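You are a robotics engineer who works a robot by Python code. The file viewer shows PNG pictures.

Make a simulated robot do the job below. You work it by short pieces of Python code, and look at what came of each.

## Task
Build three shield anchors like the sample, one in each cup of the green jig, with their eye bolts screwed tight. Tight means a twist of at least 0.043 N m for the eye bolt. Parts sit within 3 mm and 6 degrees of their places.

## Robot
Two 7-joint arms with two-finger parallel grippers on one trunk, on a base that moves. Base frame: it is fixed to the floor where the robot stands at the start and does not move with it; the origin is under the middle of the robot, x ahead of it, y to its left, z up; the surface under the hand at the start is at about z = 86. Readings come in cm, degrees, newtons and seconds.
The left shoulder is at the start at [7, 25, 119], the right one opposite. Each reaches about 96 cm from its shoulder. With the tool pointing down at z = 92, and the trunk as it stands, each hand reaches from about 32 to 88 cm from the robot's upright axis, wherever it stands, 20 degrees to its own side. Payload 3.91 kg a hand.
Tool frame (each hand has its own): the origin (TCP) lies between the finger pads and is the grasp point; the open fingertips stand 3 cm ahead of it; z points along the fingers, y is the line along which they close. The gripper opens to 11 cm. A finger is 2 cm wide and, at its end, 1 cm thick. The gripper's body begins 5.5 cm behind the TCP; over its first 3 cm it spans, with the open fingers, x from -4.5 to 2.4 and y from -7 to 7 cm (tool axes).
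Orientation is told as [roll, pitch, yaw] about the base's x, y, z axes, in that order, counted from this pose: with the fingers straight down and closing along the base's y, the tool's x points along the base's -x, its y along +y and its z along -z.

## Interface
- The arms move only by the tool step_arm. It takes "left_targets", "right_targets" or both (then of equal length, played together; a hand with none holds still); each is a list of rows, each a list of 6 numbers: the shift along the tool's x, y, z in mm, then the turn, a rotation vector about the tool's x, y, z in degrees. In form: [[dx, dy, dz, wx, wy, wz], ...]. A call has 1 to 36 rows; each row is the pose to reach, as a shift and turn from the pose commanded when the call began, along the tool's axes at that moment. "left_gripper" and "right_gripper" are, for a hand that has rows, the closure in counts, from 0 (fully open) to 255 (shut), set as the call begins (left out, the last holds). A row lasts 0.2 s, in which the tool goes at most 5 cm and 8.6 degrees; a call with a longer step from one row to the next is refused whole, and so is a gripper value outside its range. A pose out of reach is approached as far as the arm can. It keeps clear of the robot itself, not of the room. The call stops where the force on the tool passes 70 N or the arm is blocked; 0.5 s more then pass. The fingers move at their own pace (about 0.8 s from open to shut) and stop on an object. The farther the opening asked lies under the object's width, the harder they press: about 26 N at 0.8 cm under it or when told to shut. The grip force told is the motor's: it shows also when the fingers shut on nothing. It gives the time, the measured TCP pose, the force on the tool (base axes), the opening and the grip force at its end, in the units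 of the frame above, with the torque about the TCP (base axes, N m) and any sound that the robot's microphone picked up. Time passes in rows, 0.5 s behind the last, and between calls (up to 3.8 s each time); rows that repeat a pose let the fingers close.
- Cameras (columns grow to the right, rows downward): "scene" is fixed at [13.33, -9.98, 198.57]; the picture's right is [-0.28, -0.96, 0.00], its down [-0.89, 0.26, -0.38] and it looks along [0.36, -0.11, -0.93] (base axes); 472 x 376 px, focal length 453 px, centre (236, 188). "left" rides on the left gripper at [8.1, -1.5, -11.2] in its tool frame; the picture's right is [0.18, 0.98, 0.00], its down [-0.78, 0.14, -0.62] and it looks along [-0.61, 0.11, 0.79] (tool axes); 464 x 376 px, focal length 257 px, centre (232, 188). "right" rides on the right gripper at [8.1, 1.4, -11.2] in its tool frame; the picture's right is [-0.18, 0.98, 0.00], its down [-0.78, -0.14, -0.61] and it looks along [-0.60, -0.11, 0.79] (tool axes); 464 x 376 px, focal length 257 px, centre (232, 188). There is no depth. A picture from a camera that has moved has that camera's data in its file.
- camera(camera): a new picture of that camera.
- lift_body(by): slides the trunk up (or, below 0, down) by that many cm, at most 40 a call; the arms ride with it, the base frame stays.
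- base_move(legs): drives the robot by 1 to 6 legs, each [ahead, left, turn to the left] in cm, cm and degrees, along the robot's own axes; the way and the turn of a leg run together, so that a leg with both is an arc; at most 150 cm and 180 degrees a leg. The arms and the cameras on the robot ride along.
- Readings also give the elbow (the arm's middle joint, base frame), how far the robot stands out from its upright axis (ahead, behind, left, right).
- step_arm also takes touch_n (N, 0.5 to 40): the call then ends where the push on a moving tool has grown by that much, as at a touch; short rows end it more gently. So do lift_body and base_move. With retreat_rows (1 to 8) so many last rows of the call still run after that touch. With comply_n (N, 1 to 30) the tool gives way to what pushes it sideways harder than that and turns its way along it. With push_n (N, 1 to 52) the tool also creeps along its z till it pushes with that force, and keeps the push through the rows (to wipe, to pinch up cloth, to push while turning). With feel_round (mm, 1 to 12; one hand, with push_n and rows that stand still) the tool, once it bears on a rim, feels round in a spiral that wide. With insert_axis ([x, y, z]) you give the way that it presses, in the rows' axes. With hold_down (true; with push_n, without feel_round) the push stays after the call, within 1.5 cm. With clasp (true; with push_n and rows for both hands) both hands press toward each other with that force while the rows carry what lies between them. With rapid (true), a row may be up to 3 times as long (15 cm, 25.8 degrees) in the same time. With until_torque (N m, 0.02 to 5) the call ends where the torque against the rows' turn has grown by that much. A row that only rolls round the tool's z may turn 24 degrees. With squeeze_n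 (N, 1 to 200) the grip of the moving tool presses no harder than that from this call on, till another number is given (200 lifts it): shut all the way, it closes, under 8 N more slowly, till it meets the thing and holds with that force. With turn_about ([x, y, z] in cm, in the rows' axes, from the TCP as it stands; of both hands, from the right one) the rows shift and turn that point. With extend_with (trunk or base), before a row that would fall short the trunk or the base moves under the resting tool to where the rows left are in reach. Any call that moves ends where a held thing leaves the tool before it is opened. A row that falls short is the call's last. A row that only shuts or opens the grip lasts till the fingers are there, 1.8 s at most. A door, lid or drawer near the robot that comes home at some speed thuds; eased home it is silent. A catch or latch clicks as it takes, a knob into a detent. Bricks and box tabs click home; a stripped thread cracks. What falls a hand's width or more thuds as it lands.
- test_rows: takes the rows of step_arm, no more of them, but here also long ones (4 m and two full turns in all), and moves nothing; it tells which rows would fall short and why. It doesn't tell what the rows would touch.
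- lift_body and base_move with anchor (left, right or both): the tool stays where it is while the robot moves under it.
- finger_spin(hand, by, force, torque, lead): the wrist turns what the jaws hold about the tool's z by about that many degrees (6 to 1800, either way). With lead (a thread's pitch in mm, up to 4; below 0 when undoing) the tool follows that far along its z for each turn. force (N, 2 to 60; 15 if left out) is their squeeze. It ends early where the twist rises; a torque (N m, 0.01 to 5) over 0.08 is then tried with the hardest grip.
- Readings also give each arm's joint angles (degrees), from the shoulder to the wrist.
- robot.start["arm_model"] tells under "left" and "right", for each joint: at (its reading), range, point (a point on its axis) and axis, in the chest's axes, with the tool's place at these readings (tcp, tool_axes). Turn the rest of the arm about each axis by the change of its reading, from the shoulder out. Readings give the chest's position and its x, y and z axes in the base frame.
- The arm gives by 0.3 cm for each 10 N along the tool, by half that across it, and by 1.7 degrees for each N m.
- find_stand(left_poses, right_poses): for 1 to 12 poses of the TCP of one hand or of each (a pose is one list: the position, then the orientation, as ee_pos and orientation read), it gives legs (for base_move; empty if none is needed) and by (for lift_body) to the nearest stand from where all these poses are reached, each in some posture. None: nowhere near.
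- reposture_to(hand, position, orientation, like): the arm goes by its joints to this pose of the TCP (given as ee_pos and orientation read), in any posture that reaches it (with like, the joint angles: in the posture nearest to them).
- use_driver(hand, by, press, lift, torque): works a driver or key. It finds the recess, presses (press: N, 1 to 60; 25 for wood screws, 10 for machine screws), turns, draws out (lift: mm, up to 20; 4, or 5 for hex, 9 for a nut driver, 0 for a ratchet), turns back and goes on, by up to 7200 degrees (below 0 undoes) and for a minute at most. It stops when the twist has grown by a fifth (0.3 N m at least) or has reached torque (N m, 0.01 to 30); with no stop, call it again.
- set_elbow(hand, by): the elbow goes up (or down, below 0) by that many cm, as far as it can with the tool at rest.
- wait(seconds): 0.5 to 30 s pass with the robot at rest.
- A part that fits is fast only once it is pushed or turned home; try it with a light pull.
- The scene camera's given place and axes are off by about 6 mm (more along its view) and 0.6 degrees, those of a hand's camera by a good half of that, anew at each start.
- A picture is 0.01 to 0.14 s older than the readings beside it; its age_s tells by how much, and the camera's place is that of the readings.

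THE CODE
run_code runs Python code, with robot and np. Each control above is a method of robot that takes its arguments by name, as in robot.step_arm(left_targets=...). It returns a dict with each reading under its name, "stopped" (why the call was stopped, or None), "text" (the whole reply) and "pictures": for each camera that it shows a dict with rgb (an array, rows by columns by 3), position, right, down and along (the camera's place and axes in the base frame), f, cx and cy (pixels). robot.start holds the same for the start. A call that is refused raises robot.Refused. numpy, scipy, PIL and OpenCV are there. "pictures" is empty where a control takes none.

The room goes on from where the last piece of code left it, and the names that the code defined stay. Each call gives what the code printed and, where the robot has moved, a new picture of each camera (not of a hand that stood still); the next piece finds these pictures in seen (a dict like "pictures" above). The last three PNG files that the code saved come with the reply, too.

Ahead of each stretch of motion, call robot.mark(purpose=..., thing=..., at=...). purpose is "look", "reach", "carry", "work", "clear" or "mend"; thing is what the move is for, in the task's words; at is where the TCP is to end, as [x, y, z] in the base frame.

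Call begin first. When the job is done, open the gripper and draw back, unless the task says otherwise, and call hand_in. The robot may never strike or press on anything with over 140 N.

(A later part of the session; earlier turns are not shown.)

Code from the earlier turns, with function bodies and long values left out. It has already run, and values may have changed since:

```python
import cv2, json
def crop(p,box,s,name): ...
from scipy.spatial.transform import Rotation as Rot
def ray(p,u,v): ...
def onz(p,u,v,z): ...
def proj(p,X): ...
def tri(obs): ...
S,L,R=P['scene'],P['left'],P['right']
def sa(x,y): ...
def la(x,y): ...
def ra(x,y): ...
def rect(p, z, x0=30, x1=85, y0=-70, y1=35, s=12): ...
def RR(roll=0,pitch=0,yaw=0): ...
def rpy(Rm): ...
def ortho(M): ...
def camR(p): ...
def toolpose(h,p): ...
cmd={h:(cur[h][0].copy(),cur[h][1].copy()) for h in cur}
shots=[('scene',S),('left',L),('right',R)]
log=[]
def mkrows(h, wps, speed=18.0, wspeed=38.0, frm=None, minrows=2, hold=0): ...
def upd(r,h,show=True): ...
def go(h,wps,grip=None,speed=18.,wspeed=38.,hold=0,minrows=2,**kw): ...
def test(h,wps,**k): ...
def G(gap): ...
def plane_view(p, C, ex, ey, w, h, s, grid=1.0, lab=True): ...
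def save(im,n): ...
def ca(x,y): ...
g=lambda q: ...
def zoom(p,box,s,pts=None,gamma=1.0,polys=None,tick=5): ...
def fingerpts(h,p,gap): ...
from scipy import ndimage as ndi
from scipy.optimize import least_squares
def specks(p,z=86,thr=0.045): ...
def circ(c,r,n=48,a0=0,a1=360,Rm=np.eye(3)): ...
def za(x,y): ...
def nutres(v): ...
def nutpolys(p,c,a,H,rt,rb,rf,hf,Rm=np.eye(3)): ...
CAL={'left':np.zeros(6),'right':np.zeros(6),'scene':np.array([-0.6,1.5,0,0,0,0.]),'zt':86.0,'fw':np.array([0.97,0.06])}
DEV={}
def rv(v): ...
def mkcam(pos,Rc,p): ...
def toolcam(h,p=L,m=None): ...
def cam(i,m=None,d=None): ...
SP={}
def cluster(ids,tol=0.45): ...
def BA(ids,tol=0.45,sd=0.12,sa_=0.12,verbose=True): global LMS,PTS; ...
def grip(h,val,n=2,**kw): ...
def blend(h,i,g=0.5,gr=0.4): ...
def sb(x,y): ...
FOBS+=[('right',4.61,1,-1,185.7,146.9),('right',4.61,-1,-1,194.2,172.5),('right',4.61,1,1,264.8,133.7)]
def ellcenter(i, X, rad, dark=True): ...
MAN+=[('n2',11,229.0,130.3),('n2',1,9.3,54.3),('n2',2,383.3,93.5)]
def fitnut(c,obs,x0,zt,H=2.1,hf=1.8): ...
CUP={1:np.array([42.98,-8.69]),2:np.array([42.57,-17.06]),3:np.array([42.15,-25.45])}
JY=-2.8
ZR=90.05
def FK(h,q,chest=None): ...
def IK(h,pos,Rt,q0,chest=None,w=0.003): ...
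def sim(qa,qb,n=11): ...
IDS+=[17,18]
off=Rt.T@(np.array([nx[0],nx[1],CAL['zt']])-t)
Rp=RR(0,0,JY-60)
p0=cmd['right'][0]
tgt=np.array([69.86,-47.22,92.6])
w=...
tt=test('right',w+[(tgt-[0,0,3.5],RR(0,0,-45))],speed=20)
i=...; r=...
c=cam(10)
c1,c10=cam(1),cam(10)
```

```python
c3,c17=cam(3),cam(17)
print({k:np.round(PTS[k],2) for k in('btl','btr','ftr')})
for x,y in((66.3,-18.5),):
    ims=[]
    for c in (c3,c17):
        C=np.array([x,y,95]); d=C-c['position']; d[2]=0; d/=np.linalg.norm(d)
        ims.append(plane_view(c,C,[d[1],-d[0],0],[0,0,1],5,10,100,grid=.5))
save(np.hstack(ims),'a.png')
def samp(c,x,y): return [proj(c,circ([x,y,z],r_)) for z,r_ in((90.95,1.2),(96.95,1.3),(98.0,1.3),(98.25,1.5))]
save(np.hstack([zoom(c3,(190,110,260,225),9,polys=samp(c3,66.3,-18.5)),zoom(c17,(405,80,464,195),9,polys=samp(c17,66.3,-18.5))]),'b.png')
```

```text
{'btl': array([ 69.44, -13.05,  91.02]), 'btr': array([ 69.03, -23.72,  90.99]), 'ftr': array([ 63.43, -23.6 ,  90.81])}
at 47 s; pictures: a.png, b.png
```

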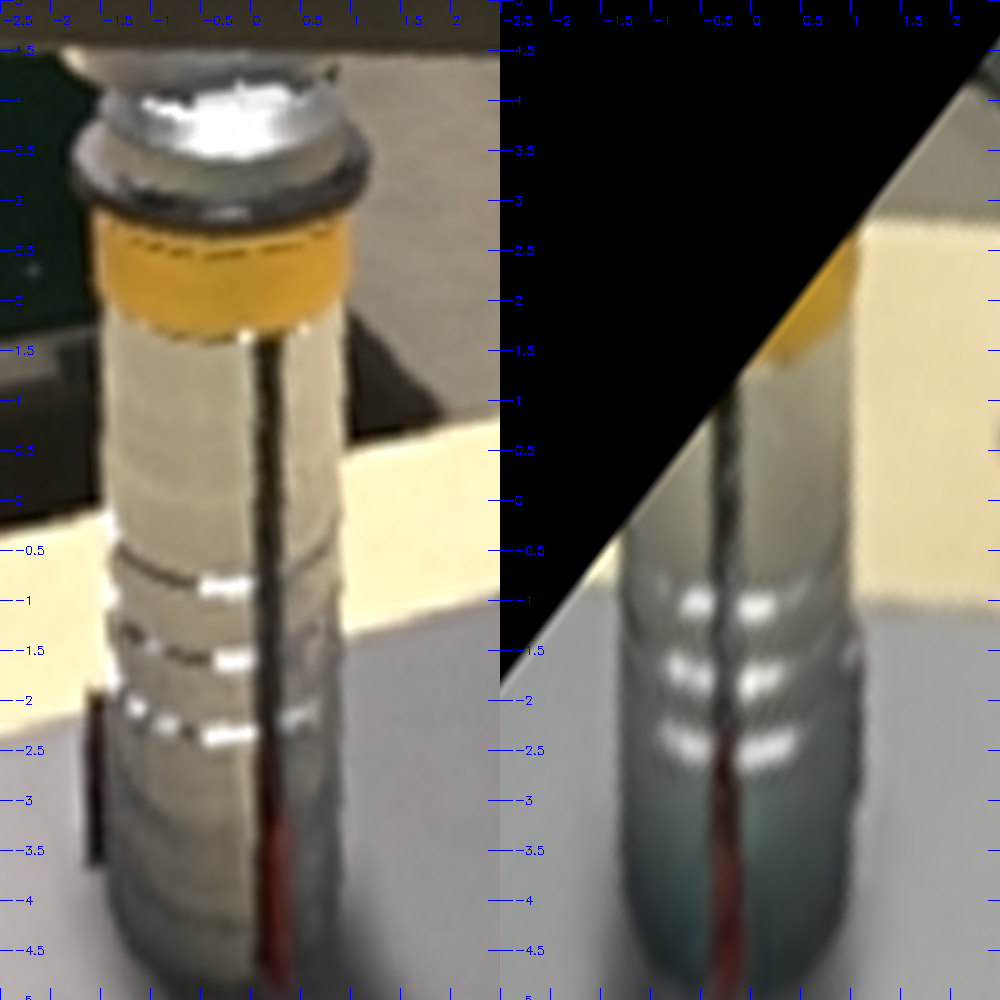

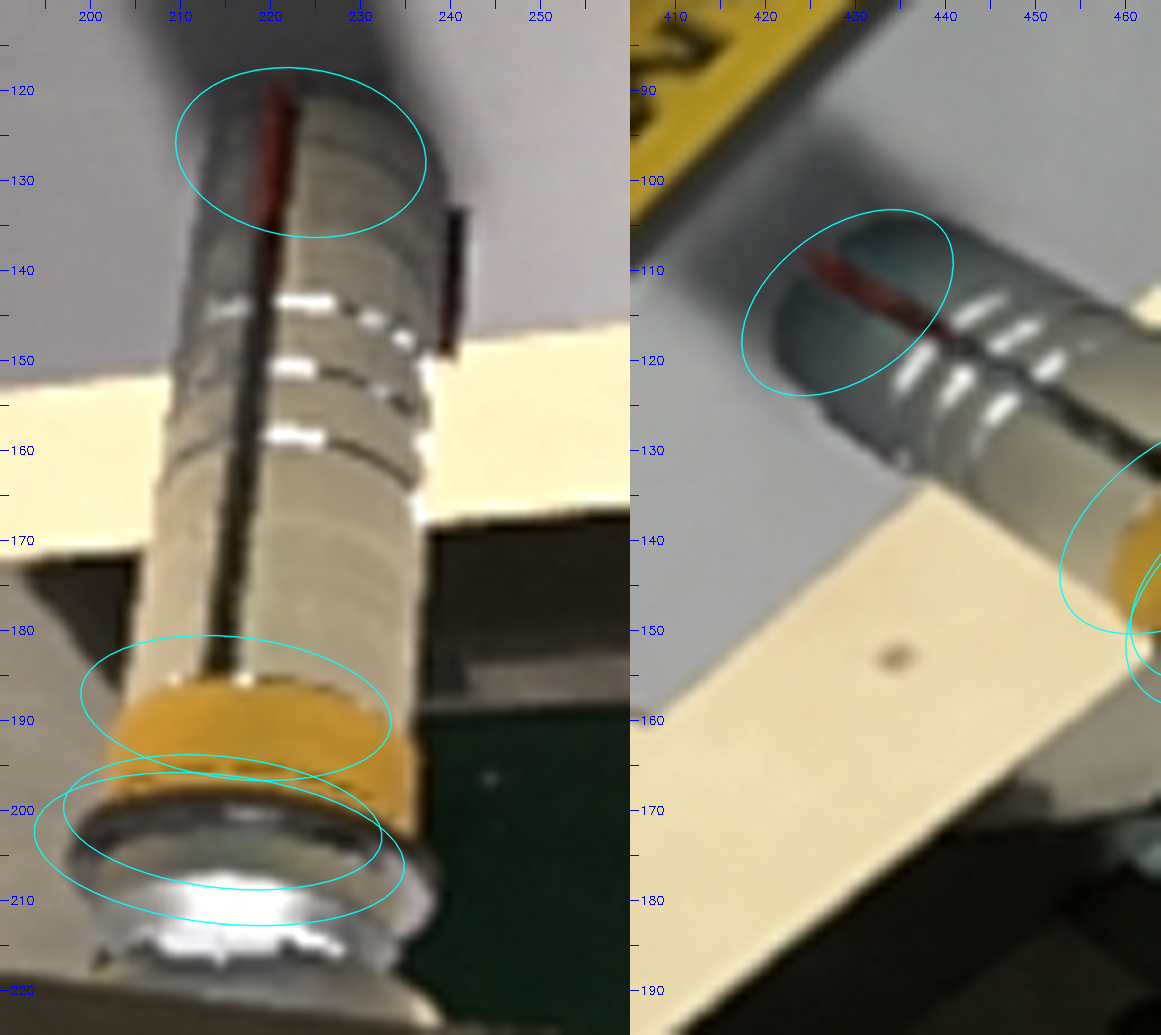

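```python
# jig: x,y,yaw,spacing,zrim,zplate,Ro,Rb,Ri,halfL,halfW
JIG=np.array([42.57,-17.06,-2.8,8.4,90.05,87.5,1.96,1.96,1.39,12.5,3.45])
def cupxy(k,J=None):
    J=JIG if J is None else J; a=np.radians(J[2]); return J[:2]+(2-k)*J[3]*np.array([-np.sin(a),np.cos(a)])
def jigX(desc,J,zt):
    # desc rows: type,k,t
    a=np.radians(J[2]); ex=np.array([np.cos(a),np.sin(a)]); ey=np.array([-np.sin(a),np.cos(a)])
    ty,k,t=desc.T; X=np.zeros((len(ty),3))
    m=ty<3; r_=np.choose(ty[m].astype(int),[J[6],J[8],J[7]]); an=np.radians(t[m])+a
    X[m,:2]=J[:2]+((2-k[m])*J[3])[:,None]*ey+r_[:,None]*np.c_[np.cos(an),np.sin(an)]; X[m,2]=np.where(ty[m]==2,J[5],J[4])
    m=(ty==3)|(ty==4); X[m,:2]=J[:2]+(k[m]*J[10])[:,None]*ex+t[m][:,None]*ey; X[m,2]=np.where(ty[m]==3,J[5],zt)
    m=(ty==5)|(ty==6); X[m,:2]=J[:2]+(k[m]*J[9])[:,None]*ey+t[m][:,None]*ex; X[m,2]=np.where(ty[m]==5,J[5],zt)
    return X
def fingermask(h,gap):
    tc=toolcam(h); m=np.zeros((376,464),np.uint8)
    for sg in(-1,1):
        for (th,z0,z1) in((1.15,3.1,0.5),(1.9,1.4,-6)):
            pts=[[x,sg*(gap/2+y),z] for x in(-1.1,1.1) for y in(-0.1,th) for z in(z0,z1)]
            cv2.fillConvexPoly(m,cv2.convexHull(np.round(proj(tc,pts)).astype(np.int32)),1)
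    cv2.fillConvexPoly(m,cv2.convexHull(np.round(proj(tc,[[x,y,-5.3] for x in(-4,2.6) for y in(-8,8)])).astype(np.int32)),1); m[245:]=1
    return ndi.binary_dilation(m,iterations=2)
def jigedges(i,rng_=2.5):
    h,p=shots[i]; c=cam(i); zt=CAL['zt']; D=[]; a=np.radians(JIG[2]); ex=np.array([np.cos(a),np.sin(a)]); ey=np.array([-np.sin(a),np.cos(a)])
    for k in(1,2,3):
        for t in np.arange(0,360,6.):
            ds=abs((t+60)%120-60)
            if ds>19: D+=[(0,k,t),(1,k,t)]
            n=np.array([np.cos(np.radians(t)+a),np.sin(np.radians(t)+a)]); v=c['position'][:2]-cupxy(k)-JIG[7]*n
            if ds>10 and n@v>0.15*np.linalg.norm(v) and n@v>1.5: D.append((2,k,t))
    rel=c['position'][:2]-JIG[:2]
    for sg in(-1,1):
        for t in np.arange(-12,12.1,0.5): D.append((4 if sg*rel@ex>JIG[10] else 3,sg,t))
        for t in(-3,-2.6,-2.2,-1.8,1.8,2.2,2.6,3): D.append((6 if sg*rel@ey>JIG[9] else 5,sg,t))
    D=np.array(D,float); X=jigX(D,JIG,zt); D2=D.copy(); D2[:,2]+=0.01
    uv=proj(c,X); tn=proj(c,jigX(D2,JIG,zt))-uv; tn/=np.linalg.norm(tn,axis=1)[:,None]; nr=np.c_[-tn[:,1],tn[:,0]]
    ok=((X-c['position'])@c['along']>5)&(uv[:,0]>6)&(uv[:,0]<458)&(uv[:,1]>6)&(uv[:,1]<240)
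    fm=fingermask(h,p.get('gap',11)); im=p['rgb'].astype(np.float32); out=[]
    ss=np.arange(-rng_-1.5,rng_+1.51,0.25)
    for j in np.nonzero(ok)[0]:
        if fm[int(uv[j,1]),int(uv[j,0])]: continue
        q=uv[j]+ss[:,None,None]*nr[j]+np.array([-1,0,1])[None,:,None]*tn[j]
        pr=cv2.remap(im,(q[...,0]-.5).astype(np.float32),(q[...,1]-.5).astype(np.float32),cv2.INTER_LINEAR).mean(1)
        gr=(pr[:,1]-pr[:,0])/(pr[:,1]+15); green=(gr>0.1)&(pr[:,1]>pr[:,2])
        if D[j,0]<3:
            if green.mean()<0.97: continue
            sig=np.sqrt(pr[:,1]); thr=0.22
        else:
            wood=(pr[:,0]>pr[:,1]-3)&(pr[:,1]>pr[:,2]+5)
            if not((green[0] and wood[-1])or(green[-1] and wood[0])): continue
            sig=pr[:,0]**0.7; thr=0.8
        g=np.abs(ndi.gaussian_filter1d(sig,2,order=1))*4; g[:6]=0; g[-6:]=0; m=np.argmax(g)
        if g[m]<thr or m<=6 or m>=len(g)-7: continue
        s_=ss[m]+0.25*(g[m-1]-g[m+1])/(2*(g[m-1]-2*g[m]+g[m+1]))
        out.append([*D[j],*(uv[j]+s_*nr[j]),*nr[j]])
    return np.array(out).reshape(-1,7)
E={i:jigedges(i,3.5) for i in IDS if shots[i][0]!='scene'}
print({i:len(e) for i,e in E.items()})
def jres(J):
    return np.concatenate([((proj(cam(i),jigX(e[:,:3],J,CAL['zt']))-e[:,3:5])*e[:,5:]).sum(1) for i,e in E.items() if len(e)])
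for it in range(3):
    s=least_squares(jres,JIG,loss='cauchy',f_scale=0.7); JIG=s.x; print(np.round(JIG,3),np.median(np.abs(s.fun)),len(s.fun))
    E={i:jigedges(i,3.0) for i in E}
def jigpolys(c,ks=(1,2,3)): return [proj(c,circ([*cupxy(k),z],r_)) for k in ks for z,r_ in((JIG[4],JIG[6]),(JIG[4],JIG[8]),(JIG[5],JIG[7]))]
save(zoom(cam(23),(160,0,330,200),6,gamma=.7,pts=E[23][:,3:5],polys=jigpolys(cam(23),(2,3))),'a.png')
```

```text
{1: 30, 4: 76, 5: 36, 6: 36, 3: 0, 2: 29, 7: 126, 8: 106, 9: 129, 10: 0, 11: 0, 12: 0, 13: 0, 14: 133, 15: 111, 16: 140, 17: 117, 18: 0, 19: 0, 20: 0, 21: 120, 22: 102, 23: 128, 24: 0}
[ 42.592 -17.112  -2.955   8.489  89.922  87.238   1.943   1.94    1.399
  12.967   3.5  ] 0.22961367042039074 1419
[ 42.592 -17.113  -2.957   8.491  89.922  87.241   1.945   1.942   1.401
  12.969   3.5  ] 0.23215672793115918 1492
[ 42.592 -17.113  -2.957   8.491  89.922  87.242   1.945   1.942   1.401
  12.969   3.5  ] 0.22955087105375477 1493
at 47 s; pictures: a.png
```

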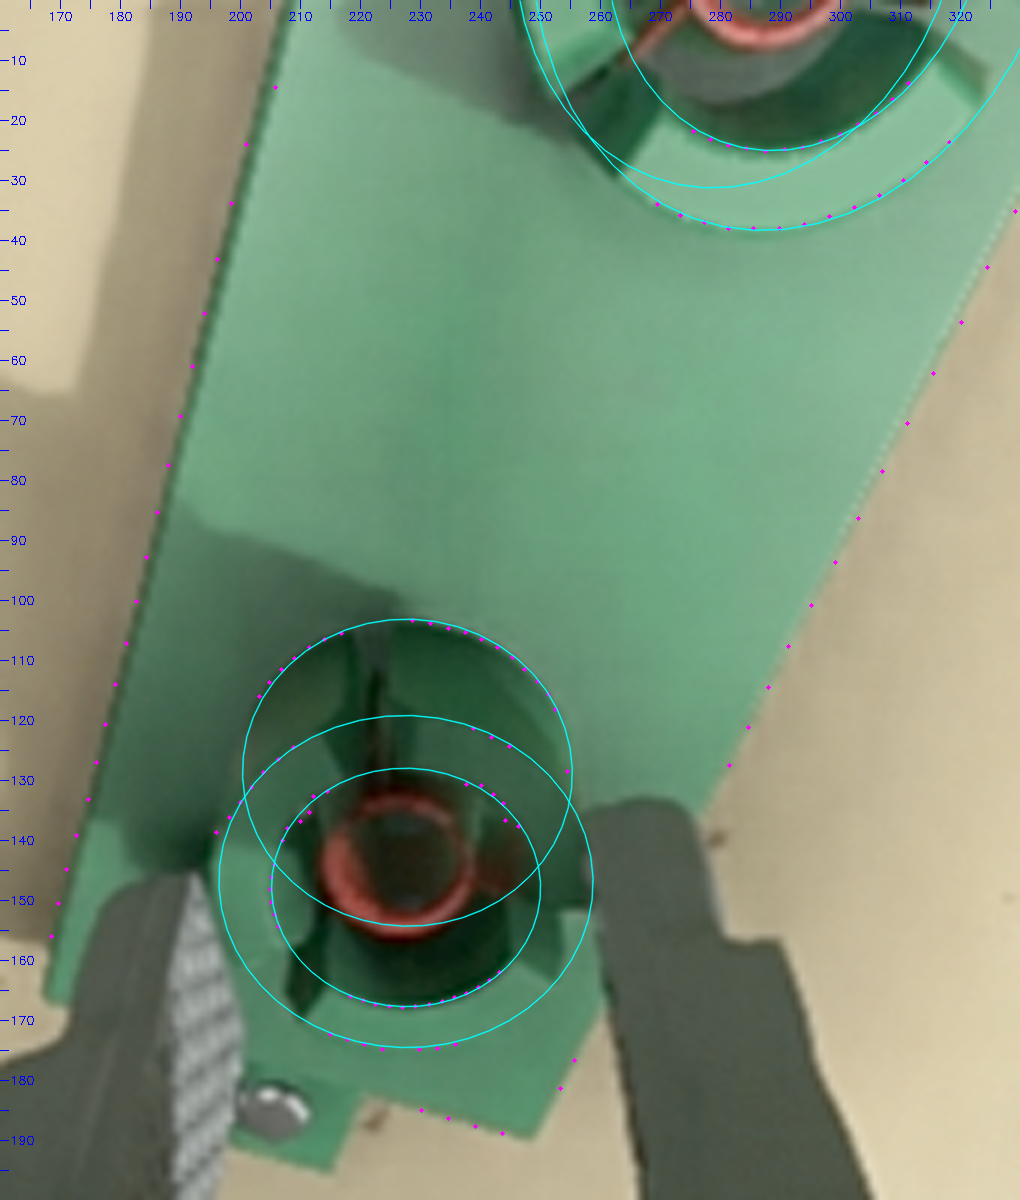

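```python
def reading(i):
    h=shots[i][0]; r=robot.start if i<3 else log[i-3]
    return np.array(r[h+'_ee_pos'],float),RR(*r[h+'_orientation'])
def priormean(i):
    h,p=shots[i]
    if 'tool' not in p: p['tool']=toolpose(h,p)
    t,Rt=p['tool']; a,Ra=reading(i)
    return 0.5*np.r_[a-t,Rot.from_matrix(Ra@Rt.T).as_rotvec(degrees=True)]
def rob(e,k=4.):
    e=np.asarray(e); n2=(e**2).sum(-1,keepdims=True) if e.ndim>1 else e**2
    return e*np.sqrt(k*np.log1p(n2/k)+1e-12)/np.sqrt(n2+1e-12)
def BA2(ids,tol=0.35,sd=0.07,sa_=0.08,verbose=4):
    global LMS,PTS,JIG
    LM=cluster(ids,tol); hs=[i for i in ids if shots[i][0]!='scene']
    for i in hs: E[i]=jigedges(i,2.5)
    PM={i:priormean(i) for i in hs}
    names=sorted({m[0] for m in MAN if m[1] in ids})
    X0=[tri([(cam(m[1]),m[2],m[3]) for m in MAN if m[0]==n and m[1] in ids])[0] for n in names]
    x0=np.concatenate([CAL['left'],CAL['right'],CAL['scene'],[CAL['zt']],CAL['fw'],JIG]+[DEV.get(i,PM[i]) for i in hs]+[l['X'] for l in LM]+X0)
    o1=32;o2=o1+6*len(hs);o3=o2+2*len(LM); mo={'left':0,'right':6,'scene':12}
    per={i:np.array([(k,u,v) for k,l in enumerate(LM) for (j,u,v) in l['obs'] if j==i]) for i in ids}
    perm={i:[(names.index(m[0]),m[2],m[3]) for m in MAN if m[1]==i] for i in ids}
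    def f(x,sp=None):
        res=[];n=0
        def add(r_,cols):
            nonlocal n
            r_=np.ravel(r_); res.append(r_)
            if sp is not None: sp.append((n,len(r_),cols))
            n+=len(r_)
        Lx=x[o2:o3].reshape(-1,2); Px=x[o3:].reshape(-1,3)
        for i in ids:
            h=shots[i][0]; cols=list(range(mo[h],mo[h]+6)); d=None
            if h!='scene': k=o1+6*hs.index(i); d=x[k:k+6]; cols+=list(range(k,k+6)); add((d-PM[i])/([sd]*3+[sa_]*3),cols)
            c=cam(i,x[mo[h]:mo[h]+6],d)
            if len(per[i]):
                a=per[i]; kk=a[:,0].astype(int); e=rob((proj(c,np.c_[Lx[kk],np.full(len(kk),x[18])])-a[:,1:])/0.25)
                if sp is None: add(e,None)
                else:
                    for j,k in enumerate(kk): add(e[j],cols+[18,o2+2*k,o2+2*k+1])
            if h!='scene' and len(E[i]):
                e=E[i]; add(0.55*rob(((proj(c,jigX(e[:,:3],x[21:32],x[18]))-e[:,3:5])*e[:,5:]).sum(1)/0.3),cols+[18]+list(range(21,32)))
            for k,u,v in perm[i]: add(rob((proj(c,Px[k])-[u,v])[None]/0.5),cols+[o3+3*k+j for j in range(3)])
        for h,gap,sx,sy,u,v in FOBS:
            add((proj(toolcam(h,L,x[mo[h]:mo[h]+6]),[sx*x[19],sy*(gap/2+x[20]),3.0])-[u,v])/0.35,list(range(mo[h],mo[h]+6))+[19,20])
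        add(x[:18]/([.3]*3+[.35]*3+[.3]*3+[.35]*3+[.7]*3+[.6]*3),list(range(18)))
        add([(x[18]-86)/0.4,(x[19]-1)/0.05,x[20]/0.06],[18,19,20])
        return np.concatenate(res)
    sp=[];r0=f(x0,sp); import scipy.sparse as sps
    rr_=np.concatenate([np.repeat(np.arange(n,n+k),len(c_)) for n,k,c_ in sp]); cc_=np.concatenate([np.tile(c_,k) for n,k,c_ in sp])
    J=sps.csr_matrix((np.ones(len(rr_)),(rr_,cc_)),shape=(len(r0),len(x0)))
    from scipy.optimize._numdiff import approx_derivative,group_columns
    grp=group_columns(J); x=x0.copy(); lam=1e-3
    for it in range(8):
        r_=f(x); Jx=approx_derivative(f,x,method='2-point',abs_step=1e-5,sparsity=(J,grp)); A=(Jx.T@Jx).toarray()
        for _ in range(8):
            dx=-np.linalg.solve(A+lam*np.eye(len(x)),Jx.T@r_)
            if (f(x+dx)**2).sum()<(r_**2).sum(): x=x+dx; lam/=5; break
            lam*=20
        if np.abs(dx[:o2]).max()<3e-3: break
    sig=np.sqrt(np.diag(np.linalg.inv(A+1e-6*np.eye(len(x)))))
    CAL.update(left=x[:6],right=x[6:12],scene=x[12:18],zt=x[18],fw=x[19:21]); JIG=x[21:32]
    for k,i in enumerate(hs): DEV[i]=x[o1+6*k:o1+6*k+6]
    for k,l in enumerate(LM): l['X']=x[o2+2*k:o2+2*k+2]
    LMS=LM; PTS={n:x[o3+3*k:o3+3*k+3] for k,n in enumerate(names)}
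    print('cost',round((f(x)**2).sum(),1),'n',len(r0)-len(x),'LM',len(LM),'zt',round(x[18],2),'JIG',np.round(JIG,2))
    if verbose:
        for h in ('left','right'): print(h,np.round(CAL[h],2),'+-',np.round(sig[mo[h]:mo[h]+6],2))
        for i in hs[-verbose:]: print(' ',i,shots[i][0],len(per[i]),len(E[i]),np.round(DEV[i]-PM[i],2),'pm',np.round(PM[i],2))
BA2(IDS,verbose=30)
ims=[]
for k,cu,box in((17,3,(180,30,240,90)),(9,2,(140,0,200,60)),(4,2,(25,0,85,60))):
    c=cam(k); ims.append(zoom(c,box,8,gamma=.7,polys=[proj(c,circ([*cupxy(cu),JIG[5]],1.27))]))
save(np.hstack(ims),'a.png')
ims=[]
for k,cu,box in((9,1,(205,105,265,165)),(16,2,(197,105,257,165)),(23,3,(197,105,257,165))):
    c=cam(k); ims.append(zoom(c,box,8,gamma=.6,polys=nutpolys(c,[*cupxy(cu),JIG[5]],JIG[2],1.9,.81,.97,1.44,1.87)))
save(np.hstack(ims),'b.png')
```

```text
cost 841.5 n 1947 LM 69 zt 85.99 JIG [ 42.61 -17.1   -2.92   8.5   89.92  87.26   1.95   1.95   1.41  12.97
   3.5 ]
left [-0.07 -0.02  0.01  0.03  0.06 -0.12] +- [0.02 0.02 0.03 0.04 0.05 0.05]
right [-0.2   0.17  0.38 -0.39  0.04  0.04] +- [0.02 0.02 0.03 0.04 0.06 0.05]
  1 left 20 36 [ 0.   -0.01 -0.03 -0.01  0.01  0.  ] pm [-0.03  0.1  -0.1   0.1   0.05 -0.02]
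  4 left 15 79 [-0.   -0.05 -0.1   0.05  0.01 -0.01] pm [ 0.1   0.02 -0.07 -0.06 -0.04  0.04]
  5 left 11 45 [-0.    0.03  0.02  0.02 -0.    0.07] pm [ 0.02  0.04 -0.11  0.01 -0.01  0.05]
  6 left 11 43 [-0.   -0.03  0.07 -0.05 -0.04  0.  ] pm [ 0.02 -0.01 -0.06 -0.03  0.01  0.08]
  3 left 6 0 [0.04 0.02 0.   0.02 0.02 0.03] pm [ 0.04  0.01 -0.01  0.02 -0.02  0.05]
  2 right 8 30 [-0.08 -0.05  0.02 -0.04  0.05 -0.02] pm [ 0.04 -0.02 -0.    0.    0.   -0.02]
  7 left 17 122 [-0.02  0.    0.04  0.    0.02  0.03] pm [-0.03  0.05 -0.01  0.03 -0.07 -0.05]
  8 left 21 109 [-0.    0.07 -0.11  0.07 -0.02 -0.06] pm [-0.03  0.02 -0.05 -0.05  0.    0.04]
  9 left 15 133 [ 0.05  0.06 -0.04 -0.   -0.04 -0.09] pm [-0.02  0.07 -0.06 -0.05 -0.05  0.1 ]
  10 left 12 0 [ 0.01 -0.13  0.02 -0.05  0.01  0.02] pm [ 0.04  0.06  0.06 -0.04  0.07  0.01]
  11 right 9 0 [ 0.   -0.05  0.02 -0.04  0.    0.  ] pm [ 0.    0.04  0.07  0.02 -0.03 -0.03]
  12 right 6 0 [ 0.09  0.07  0.08  0.03 -0.04 -0.03] pm [ 0.    0.09  0.07  0.04 -0.03 -0.05]
  13 right 8 0 [-0.01  0.01  0.05  0.02 -0.    0.01] pm [ 0.03 -0.    0.04  0.03 -0.01  0.02]
  14 right 7 133 [-0.04  0.01  0.03 -0.03 -0.06  0.06] pm [-0.02  0.05  0.03  0.07  0.04 -0.05]
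  15 right 10 109 [0.06 0.   0.03 0.01 0.03 0.04] pm [ 0.01  0.01 -0.02  0.02 -0.02 -0.03]
  16 right 10 144 [ 0.06  0.    0.03 -0.01  0.    0.05] pm [ 0.01  0.01 -0.01  0.05 -0.03 -0.03]
  17 right 12 138 [-0.07  0.02  0.02  0.06 -0.03 -0.05] pm [ 0.11  0.02 -0.01  0.07 -0.07  0.05]
  18 right 6 0 [-0.04 -0.05 -0.   -0.02  0.02 -0.02] pm [-0.03 -0.01 -0.02  0.09  0.03 -0.02]
  19 right 4 0 [-0.03  0.05 -0.02 -0.01  0.    0.02] pm [-0.06 -0.01  0.04 -0.01  0.05  0.  ]
  20 right 4 0 [ 0.03  0.03 -0.06 -0.02  0.    0.03] pm [ 0.01 -0.01  0.06  0.06  0.03 -0.02]
  21 right 9 124 [-0.01 -0.03  0.02  0.03 -0.    0.01] pm [ 0.04 -0.04  0.09  0.04  0.04  0.03]
  22 right 10 109 [-0.04 -0.02 -0.04 -0.05  0.01 -0.01] pm [ 0.   -0.04 -0.    0.02  0.04  0.05]
  23 right 8 135 [-0.04  0.01 -0.02  0.02  0.01 -0.01] pm [ 0.07  0.01  0.06 -0.02 -0.03 -0.05]
  24 right 4 0 [ 0.04  0.01 -0.06  0.01 -0.01 -0.01] pm [ 0.01 -0.07  0.02 -0.05 -0.06 -0.05]
at 47 s; pictures: a.png, b.png
```

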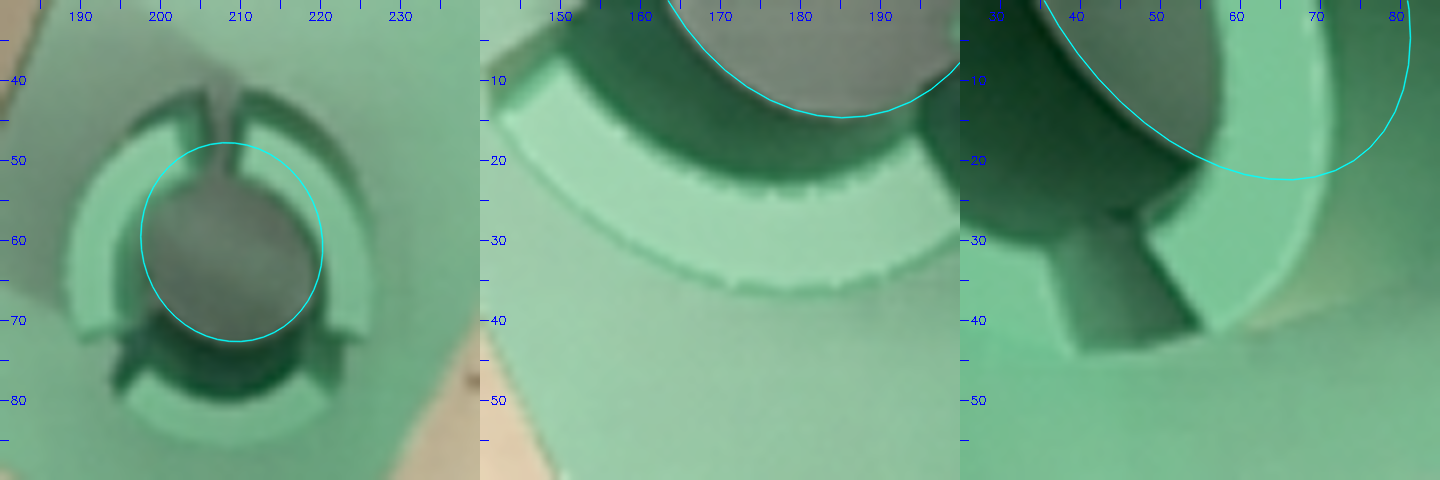

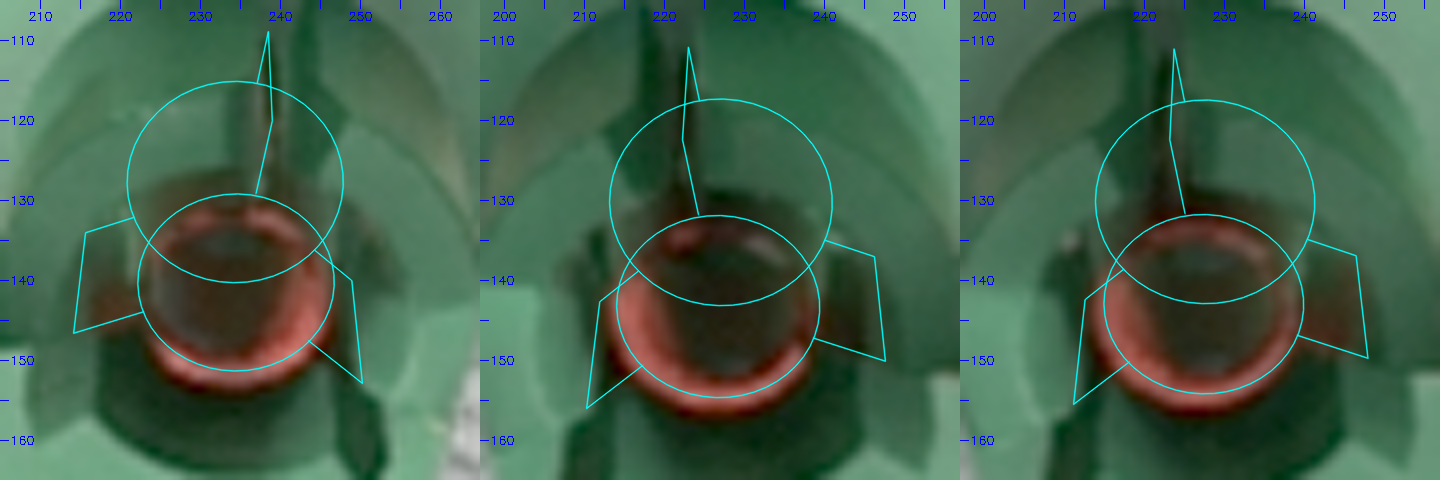

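```python
def localize(i,show=True):
    h,p=shots[i]; pm=priormean(i); DEV[i]=pm.copy()
    if i not in SP: SP[i]=specks(p,thr=0.04)
    LX=np.array([l['X'] for l in LMS]); zt=CAL['zt']
    for it,(tol,rg) in enumerate(((0.35,3.5),(0.2,2.5))):
        c=cam(i); ob=[]
        for u,v,s_ in SP[i]:
            X=onz(c,u,v,zt); d=np.linalg.norm(LX-X[:2],axis=1); k=d.argmin()
            if d[k]<tol: ob.append([*LX[k],zt,u,v])
        ob=np.array(ob).reshape(-1,5); e=jigedges(i,rg); Xe=jigX(e[:,:3],JIG,zt)
        def f(d):
            c=cam(i,None,d); res=[(d-pm)/([.06]*3+[.06]*3)]
            if len(ob): res.append(rob((proj(c,ob[:,:3])-ob[:,3:])/0.28).ravel())
            if len(e): res.append(0.55*rob(((proj(c,Xe)-e[:,3:5])*e[:,5:]).sum(1)/0.3))
            return np.concatenate(res)
        s=least_squares(f,DEV[i]); DEV[i]=s.x
    E[i]=e
    if i not in IDS: IDS.append(i)
    t,Rt=cam(i)['tool']
    if show: print(f'   loc #{i}: {len(ob)} specks {len(e)} edges; tool',np.round(t,2),np.round(rpy(Rt),2),'minus cmd',np.round(t-cmd[h][0],2),np.round(Rot.from_matrix(Rt@cmd[h][1].T).as_rotvec(degrees=True),2))
    return cam(i)
SH=dict(L=6.95,neck=0.8,rt=0.9,ri=0.75,rn=1.05,R=1.18,al=54)
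def shellcurves(ax,phi,Rm=np.eye(3)):
    # ax: point on the anchor axis at the shell's top; phi: outward direction
    ax=np.array(ax,float); a0,a1=phi-SH['al'],phi+SH['al']; z=lambda d:ax+Rm@[0,0,-d]
    top=np.vstack([circ(z(0),SH['rt'],12,a0,a1,Rm),circ(z(0),SH['ri'],12,a1,a0,Rm)]); top=np.vstack([top,top[:1]])
    sh=circ(z(SH['neck']),SH['R'],12,a0,a1,Rm); bot=circ(z(SH['L']),SH['R'],12,a0,a1,Rm)
    return [top,sh,bot,np.array([sh[0],bot[0]]),np.array([sh[-1],bot[-1]])]
def shellpolys(c,ax,phi,Rm=np.eye(3)): return [proj(c,x) for x in shellcurves(ax,phi,Rm)]
c1,c10=cam(1),cam(10)
for a,b in [((228.3,137.3),(309.7,43.9)),((227.5,154.6),(322.3,46.7)),((136,153.5),(307.7,102.3)),((136.7,171.2),(318.7,104.8))]:
    print(np.round(tri([(c10,*a),(c1,*b)])[0],2),np.round(onz(c10,*a,93.45),2),np.round(onz(c1,*b,93.45),2))
ax1=[45.53,6.18,93.45]; ax2=[51.7,8.3,93.45]
save(np.hstack([zoom(c10,(210,90,255,165),12,gamma=.9,polys=shellpolys(c10,ax1,177)),zoom(c10,(125,110,170,185),12,gamma=.9,polys=shellpolys(c10,ax2,177))]),'a.png')
save(zoom(c1,(285,20,345,115),10,gamma=.9,polys=shellpolys(c1,ax1,177)+shellpolys(c1,ax2,177)),'b.png')
```

```text
[45.08  5.48 93.56] [45.06  5.51 93.45] [45.12  5.53 93.45]
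[45.03  6.93 93.38] [44.94  6.81 93.45] [45.12  6.98 93.45]
[51.23  7.66 93.31] [51.15  7.57 93.45] [51.22  7.6  93.45]
[51.27  9.09 93.41] [51.23  9.05 93.45] [51.27  9.07 93.45]
at 47 s; pictures: a.png, b.png
```

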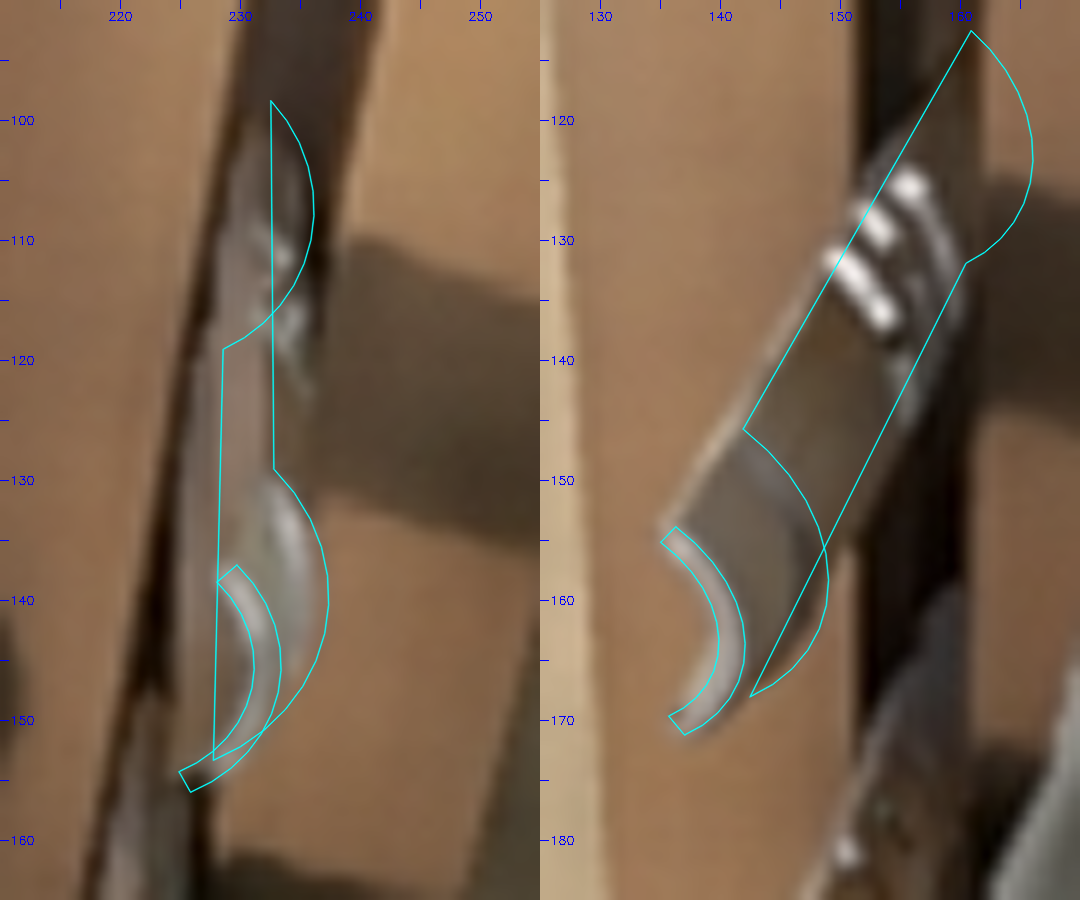

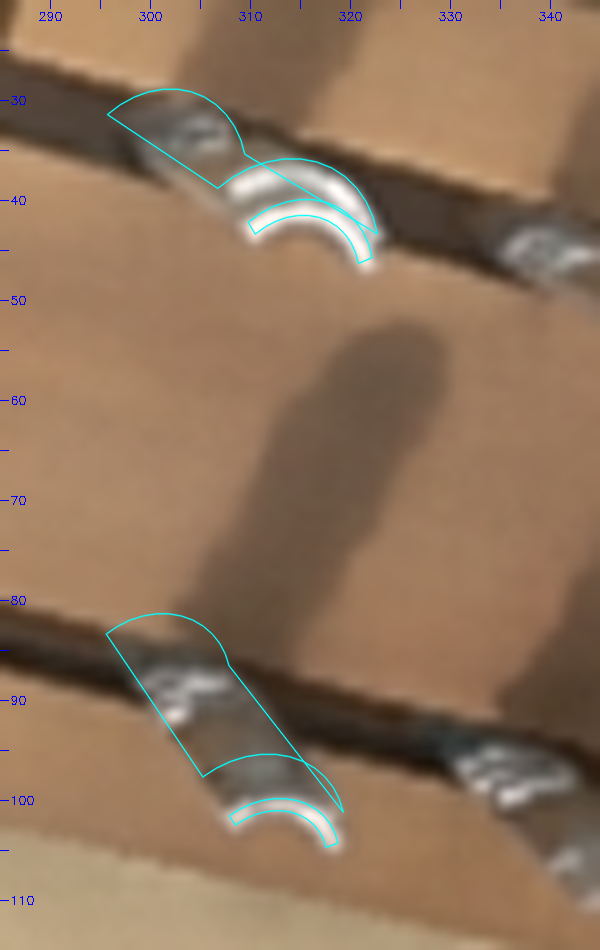

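```python
blend('left',10,0.6,0.6)
def u(a): return np.array([np.cos(np.radians(a)),np.sin(np.radians(a)),0.])
ax=np.array([45.57,6.18,93.45]); phi=177.0
tgt=ax+0.8*u(phi)+[0,0,3-1.15]
robot.mark(purpose="reach",thing="first shell",at=tgt.round(1).tolist())
r=go('left',[(tgt,RR(0,0,phi-90))],speed=6,grip=G(2.0)); ia=len(shots)-1; ca_=localize(ia)
r=grip('left',255,n=1,squeeze_n=15); ib=len(shots)-1; cb_=localize(ib)
save(np.hstack([zoom(c,(205,95,265,185),10,gamma=.8,polys=shellpolys(c,ax,phi)) for c in(ca_,cb_)]),'a.png')
```

```text
#25 t=48.4 left cam-pose [44.64  6.29 95.38] [ 6.000e-02 -2.000e-01  8.681e+01] read [44.67, 6.31, 95.22] [0.0, -0.1, 87.0] err [-0.13  0.07  0.08] F [0.2, -0.2, 0.2] T [0.01, -0.01, -0.04] gap 1.98 gf 0.0 stop None
    ["left joints allow a turn about the tool's z of: [170.0, -180.0]"]
   loc #25: 11 specks 0 edges; tool [44.72  6.21 95.26] [ 2.000e-02 -1.300e-01  8.693e+01] minus cmd [-0.05 -0.01 -0.04] [ 0.13  0.02 -0.07]
#26 t=50.0 left cam-pose [44.74  6.21 95.3 ] [-0.19 -0.3  86.85] read [44.81, 6.37, 95.31] [-0.1, -0.3, 86.9] err [-0.03 -0.01 -0.  ] F [-0.2, -0.1, -0.2] T [-0.02, -0.04, 0.02] gap 0.61 gf 15.9 stop None
   loc #26: 11 specks 0 edges; tool [44.71  6.22 95.33] [-0.14 -0.29 86.93] minus cmd [-0.06  0.    0.03] [ 0.28 -0.16 -0.07]
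at 50 s; pictures: scene, left, a.png
```

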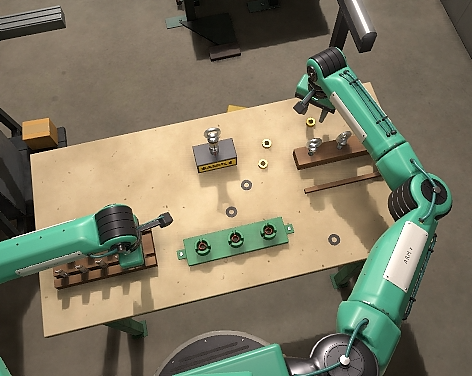

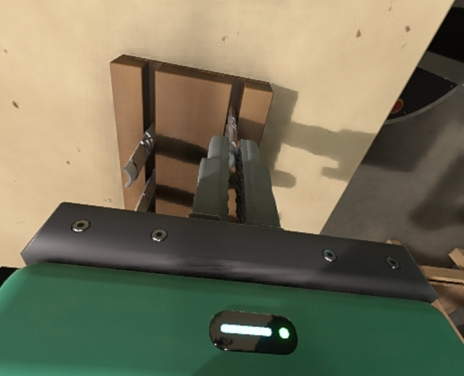

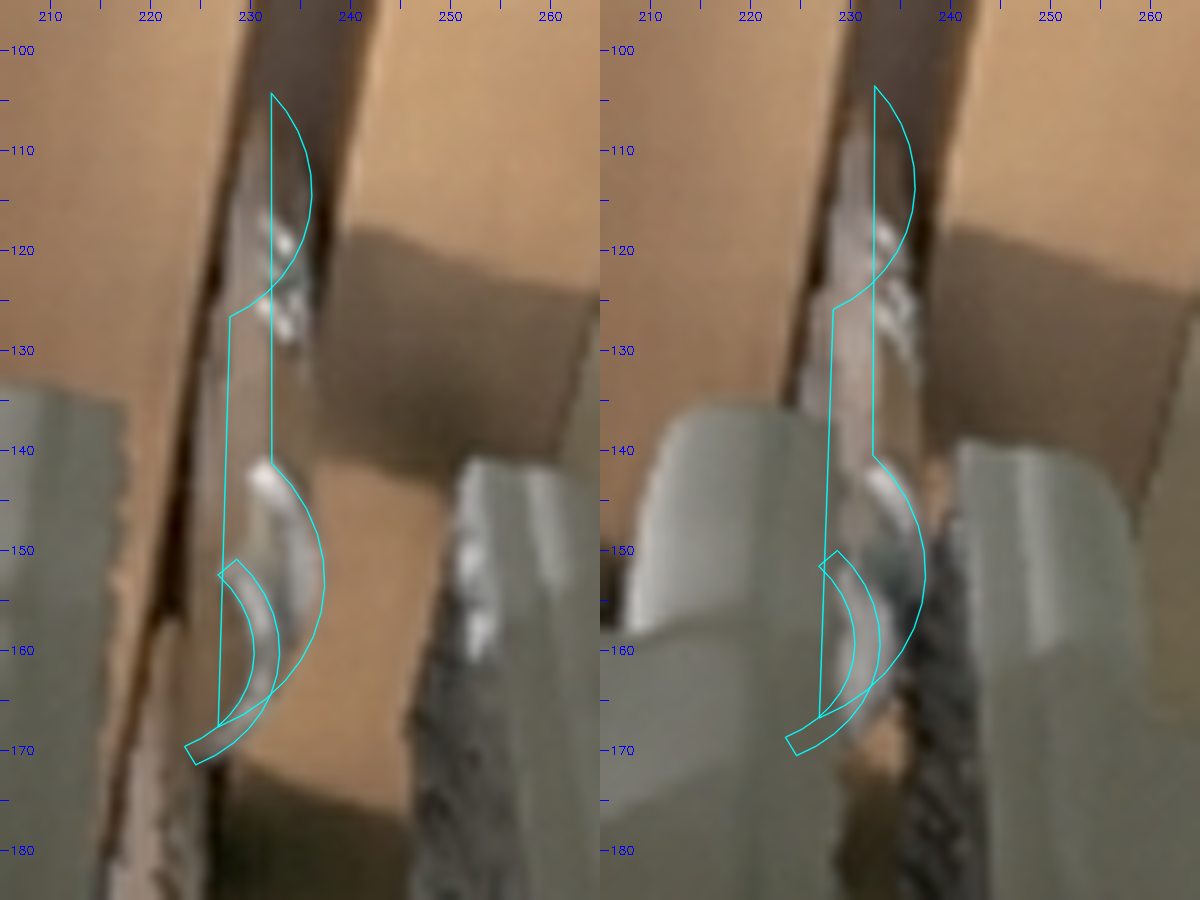

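```python
t,Rt=ca_['tool']; hold=Rt.T@(ax-t); print(hold); hold[1]=-0.81
blend('left',ib)
ZR=JIG[4]; ZP=JIG[5]
def shelltarget(k,sec,zb,hold,out=0.0):
    ph=JIG[2]+{'A':180,'B':60,'C':300}[sec]; Rp=RR(0,0,ph-90)
    return np.array([*cupxy(k),zb+SH['L']])+out*u(ph)-Rp@hold,Rp,ph
tgt,Rp,ph=shelltarget(3,'C',ZR+0.35,hold)
p0=cmd['left'][0]
w=[(p0+[0,0,3.2],RR(0,0,87)),((44.5,1.5,101.2),RR(0,0,102)),((43.5,-12,101.3),RR(0,0,155)),((42.7,-24.5,100.8),RR(0,0,201)),(tgt,Rp)]
tt=test('left',w,speed=18); print(tt)
if tt.startswith('every'):
    robot.mark(purpose="carry",thing="first shell",at=tgt.round(1).tolist())
    r=go('left',w,speed=18,hold=1); print(r['left_elbow'],r['left_joint angles'])
    i=len(shots)-1; c=localize(i)
    t,Rt=c['tool']; axw=t+Rt@hold; print('axis',axw,cupxy(3))
    save(np.hstack([zoom(c,(195,75,270,175),9,gamma=.7),zoom(c,(195,75,270,175),9,gamma=.7,polys=jigpolys(c,(3,))+shellpolys(c,axw,0,Rt@RR(0,0,-90).T))]),'a.png')
```

```text
[-0.01096541 -0.85211444  1.80890086]
every row is in reach
#27 t=54.2 left cam-pose [ 42.76 -26.22  99.1 ] [-5.0000e-02  1.3000e-01 -1.5309e+02] read [42.7, -26.27, 98.97] [0.1, 0.1, -153.0] err [0.21 0.08 0.07] F [-0.5, -0.1, -0.1] T [0.04, -0.02, 0.03] gap 0.61 gf 16.0 stop None
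    ["left joints allow a turn about the tool's z of: [290.0, -50.0]"]
[44.3, 10.73, 115.06] [83.1, -17.8, -84.6, 79.3, -98.3, 96.1, 123.3]
   loc #27: 13 specks 177 edges; tool [ 42.72 -26.27  99.11] [ 6.0000e-02  2.0000e-01 -1.5308e+02] minus cmd [0.16 0.04 0.08] [ 0.04 -0.21 -0.16]
axis [ 42.34879263 -25.54762615  97.30237612] [ 42.17698564 -25.58586893]
at 54 s; pictures: scene, left, a.png
```

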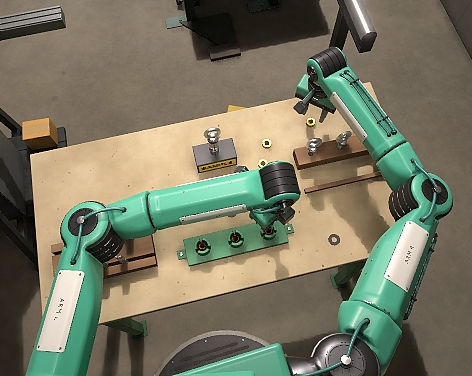

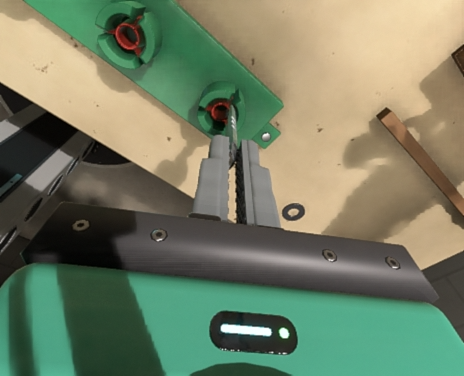

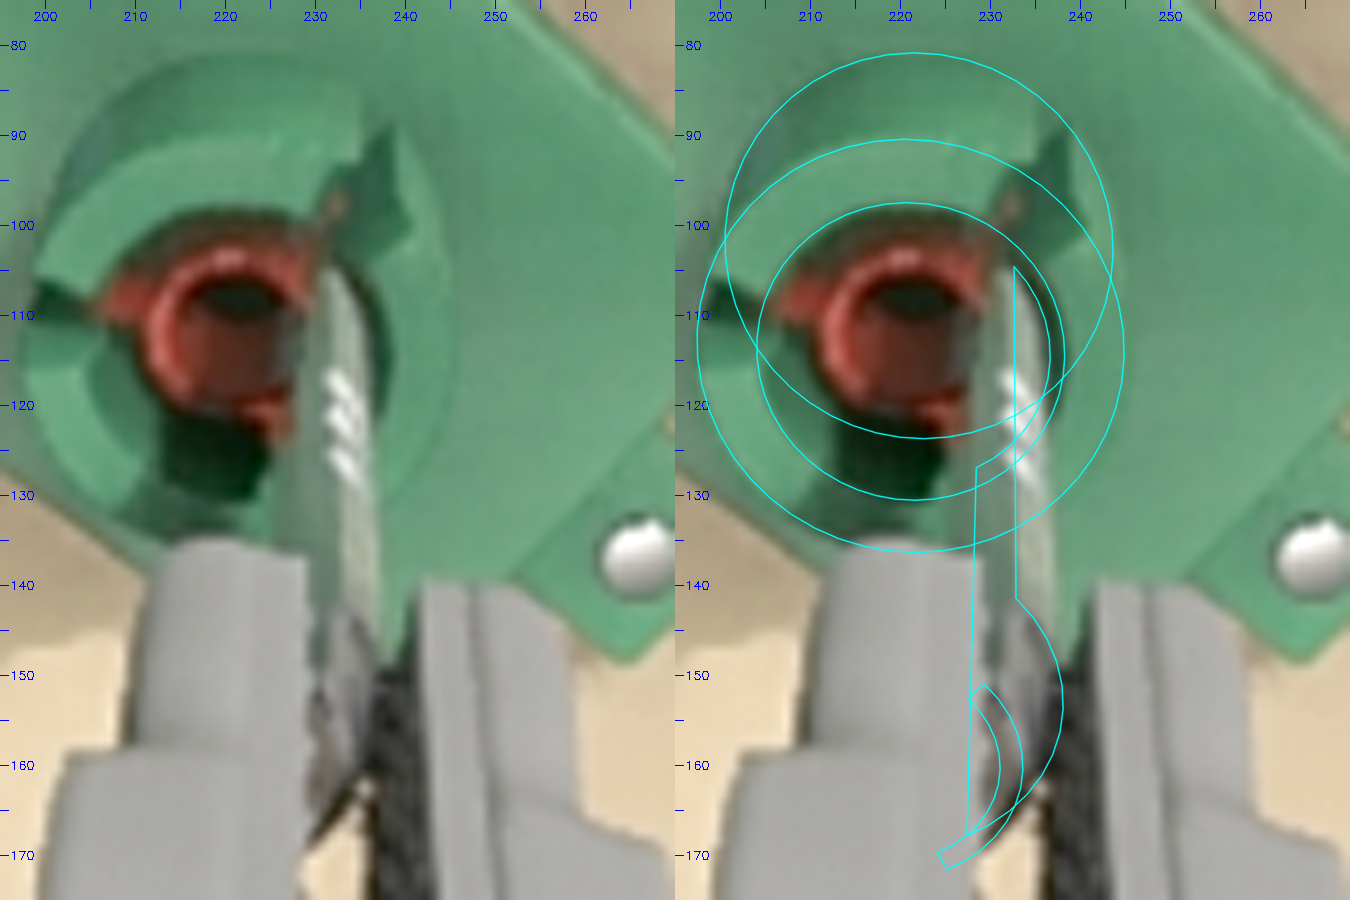

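```python
blend('left',27,0.8,0.5)
hold[1]=-0.84
mid,Rp,ph=shelltarget(3,'C',ZR-0.3,hold)
tgt,Rp,ph=shelltarget(3,'C',ZP+0.1,hold)
robot.mark(purpose="carry",thing="first shell",at=tgt.round(1).tolist())
r=go('left',[(mid,Rp),(tgt,Rp)],speed=2.0,touch_n=3)
i=len(shots)-1; c=localize(i)
def showshell(c,k,name='a.png',box=(195,80,270,180)):
    t,Rt=c['tool']; axw=t+Rt@hold; d=axw[:2]-cupxy(k); print('   axis off (tangential, radial)',np.round((Rt.T@[*d,0])[:2],2),'bottom above floor',round(axw[2]-SH['L']-ZP,2))
    save(np.hstack([zoom(c,box,8,gamma=.7),zoom(c,box,8,gamma=.7,polys=jigpolys(c,(k,))+shellpolys(c,axw,0,Rt@RR(0,0,-90).T))]),name)
showshell(c,3)
```

```text
#28 t=57.0 left cam-pose [ 42.46 -26.41  96.24] [  -0.41   -0.33 -152.7 ] read [42.59, -26.33, 96.08] [-0.3, -0.3, -152.6] err [-0.11 -0.08  0.11] F [0.0, -1.2, -0.6] T [-0.03, 0.03, 0.0] gap 0.61 gf 16.2 stop stopped in row 10 (left hand): the force on the tool changed by as much as was asked; the commanded pose now lies on the row's line, as far along as the tool got
    ["left joints allow a turn about the tool's z of: [290.0, -50.0]", "stopped in row 10 (left hand): the force on the tool changed by as much as was asked; the commanded pose now lies on the row's line, as far along as the tool got"]
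   loc #28: 12 specks 150 edges; tool [ 42.5  -26.36  96.14] [  -0.32   -0.22 -152.68] minus cmd [ 0.03  0.05 -0.09] [-0.02 -0.15  0.02]
   axis off (tangential, radial) [-0.09 -0.02] bottom above floor 0.12
at 57 s; pictures: scene, left, a.png
```

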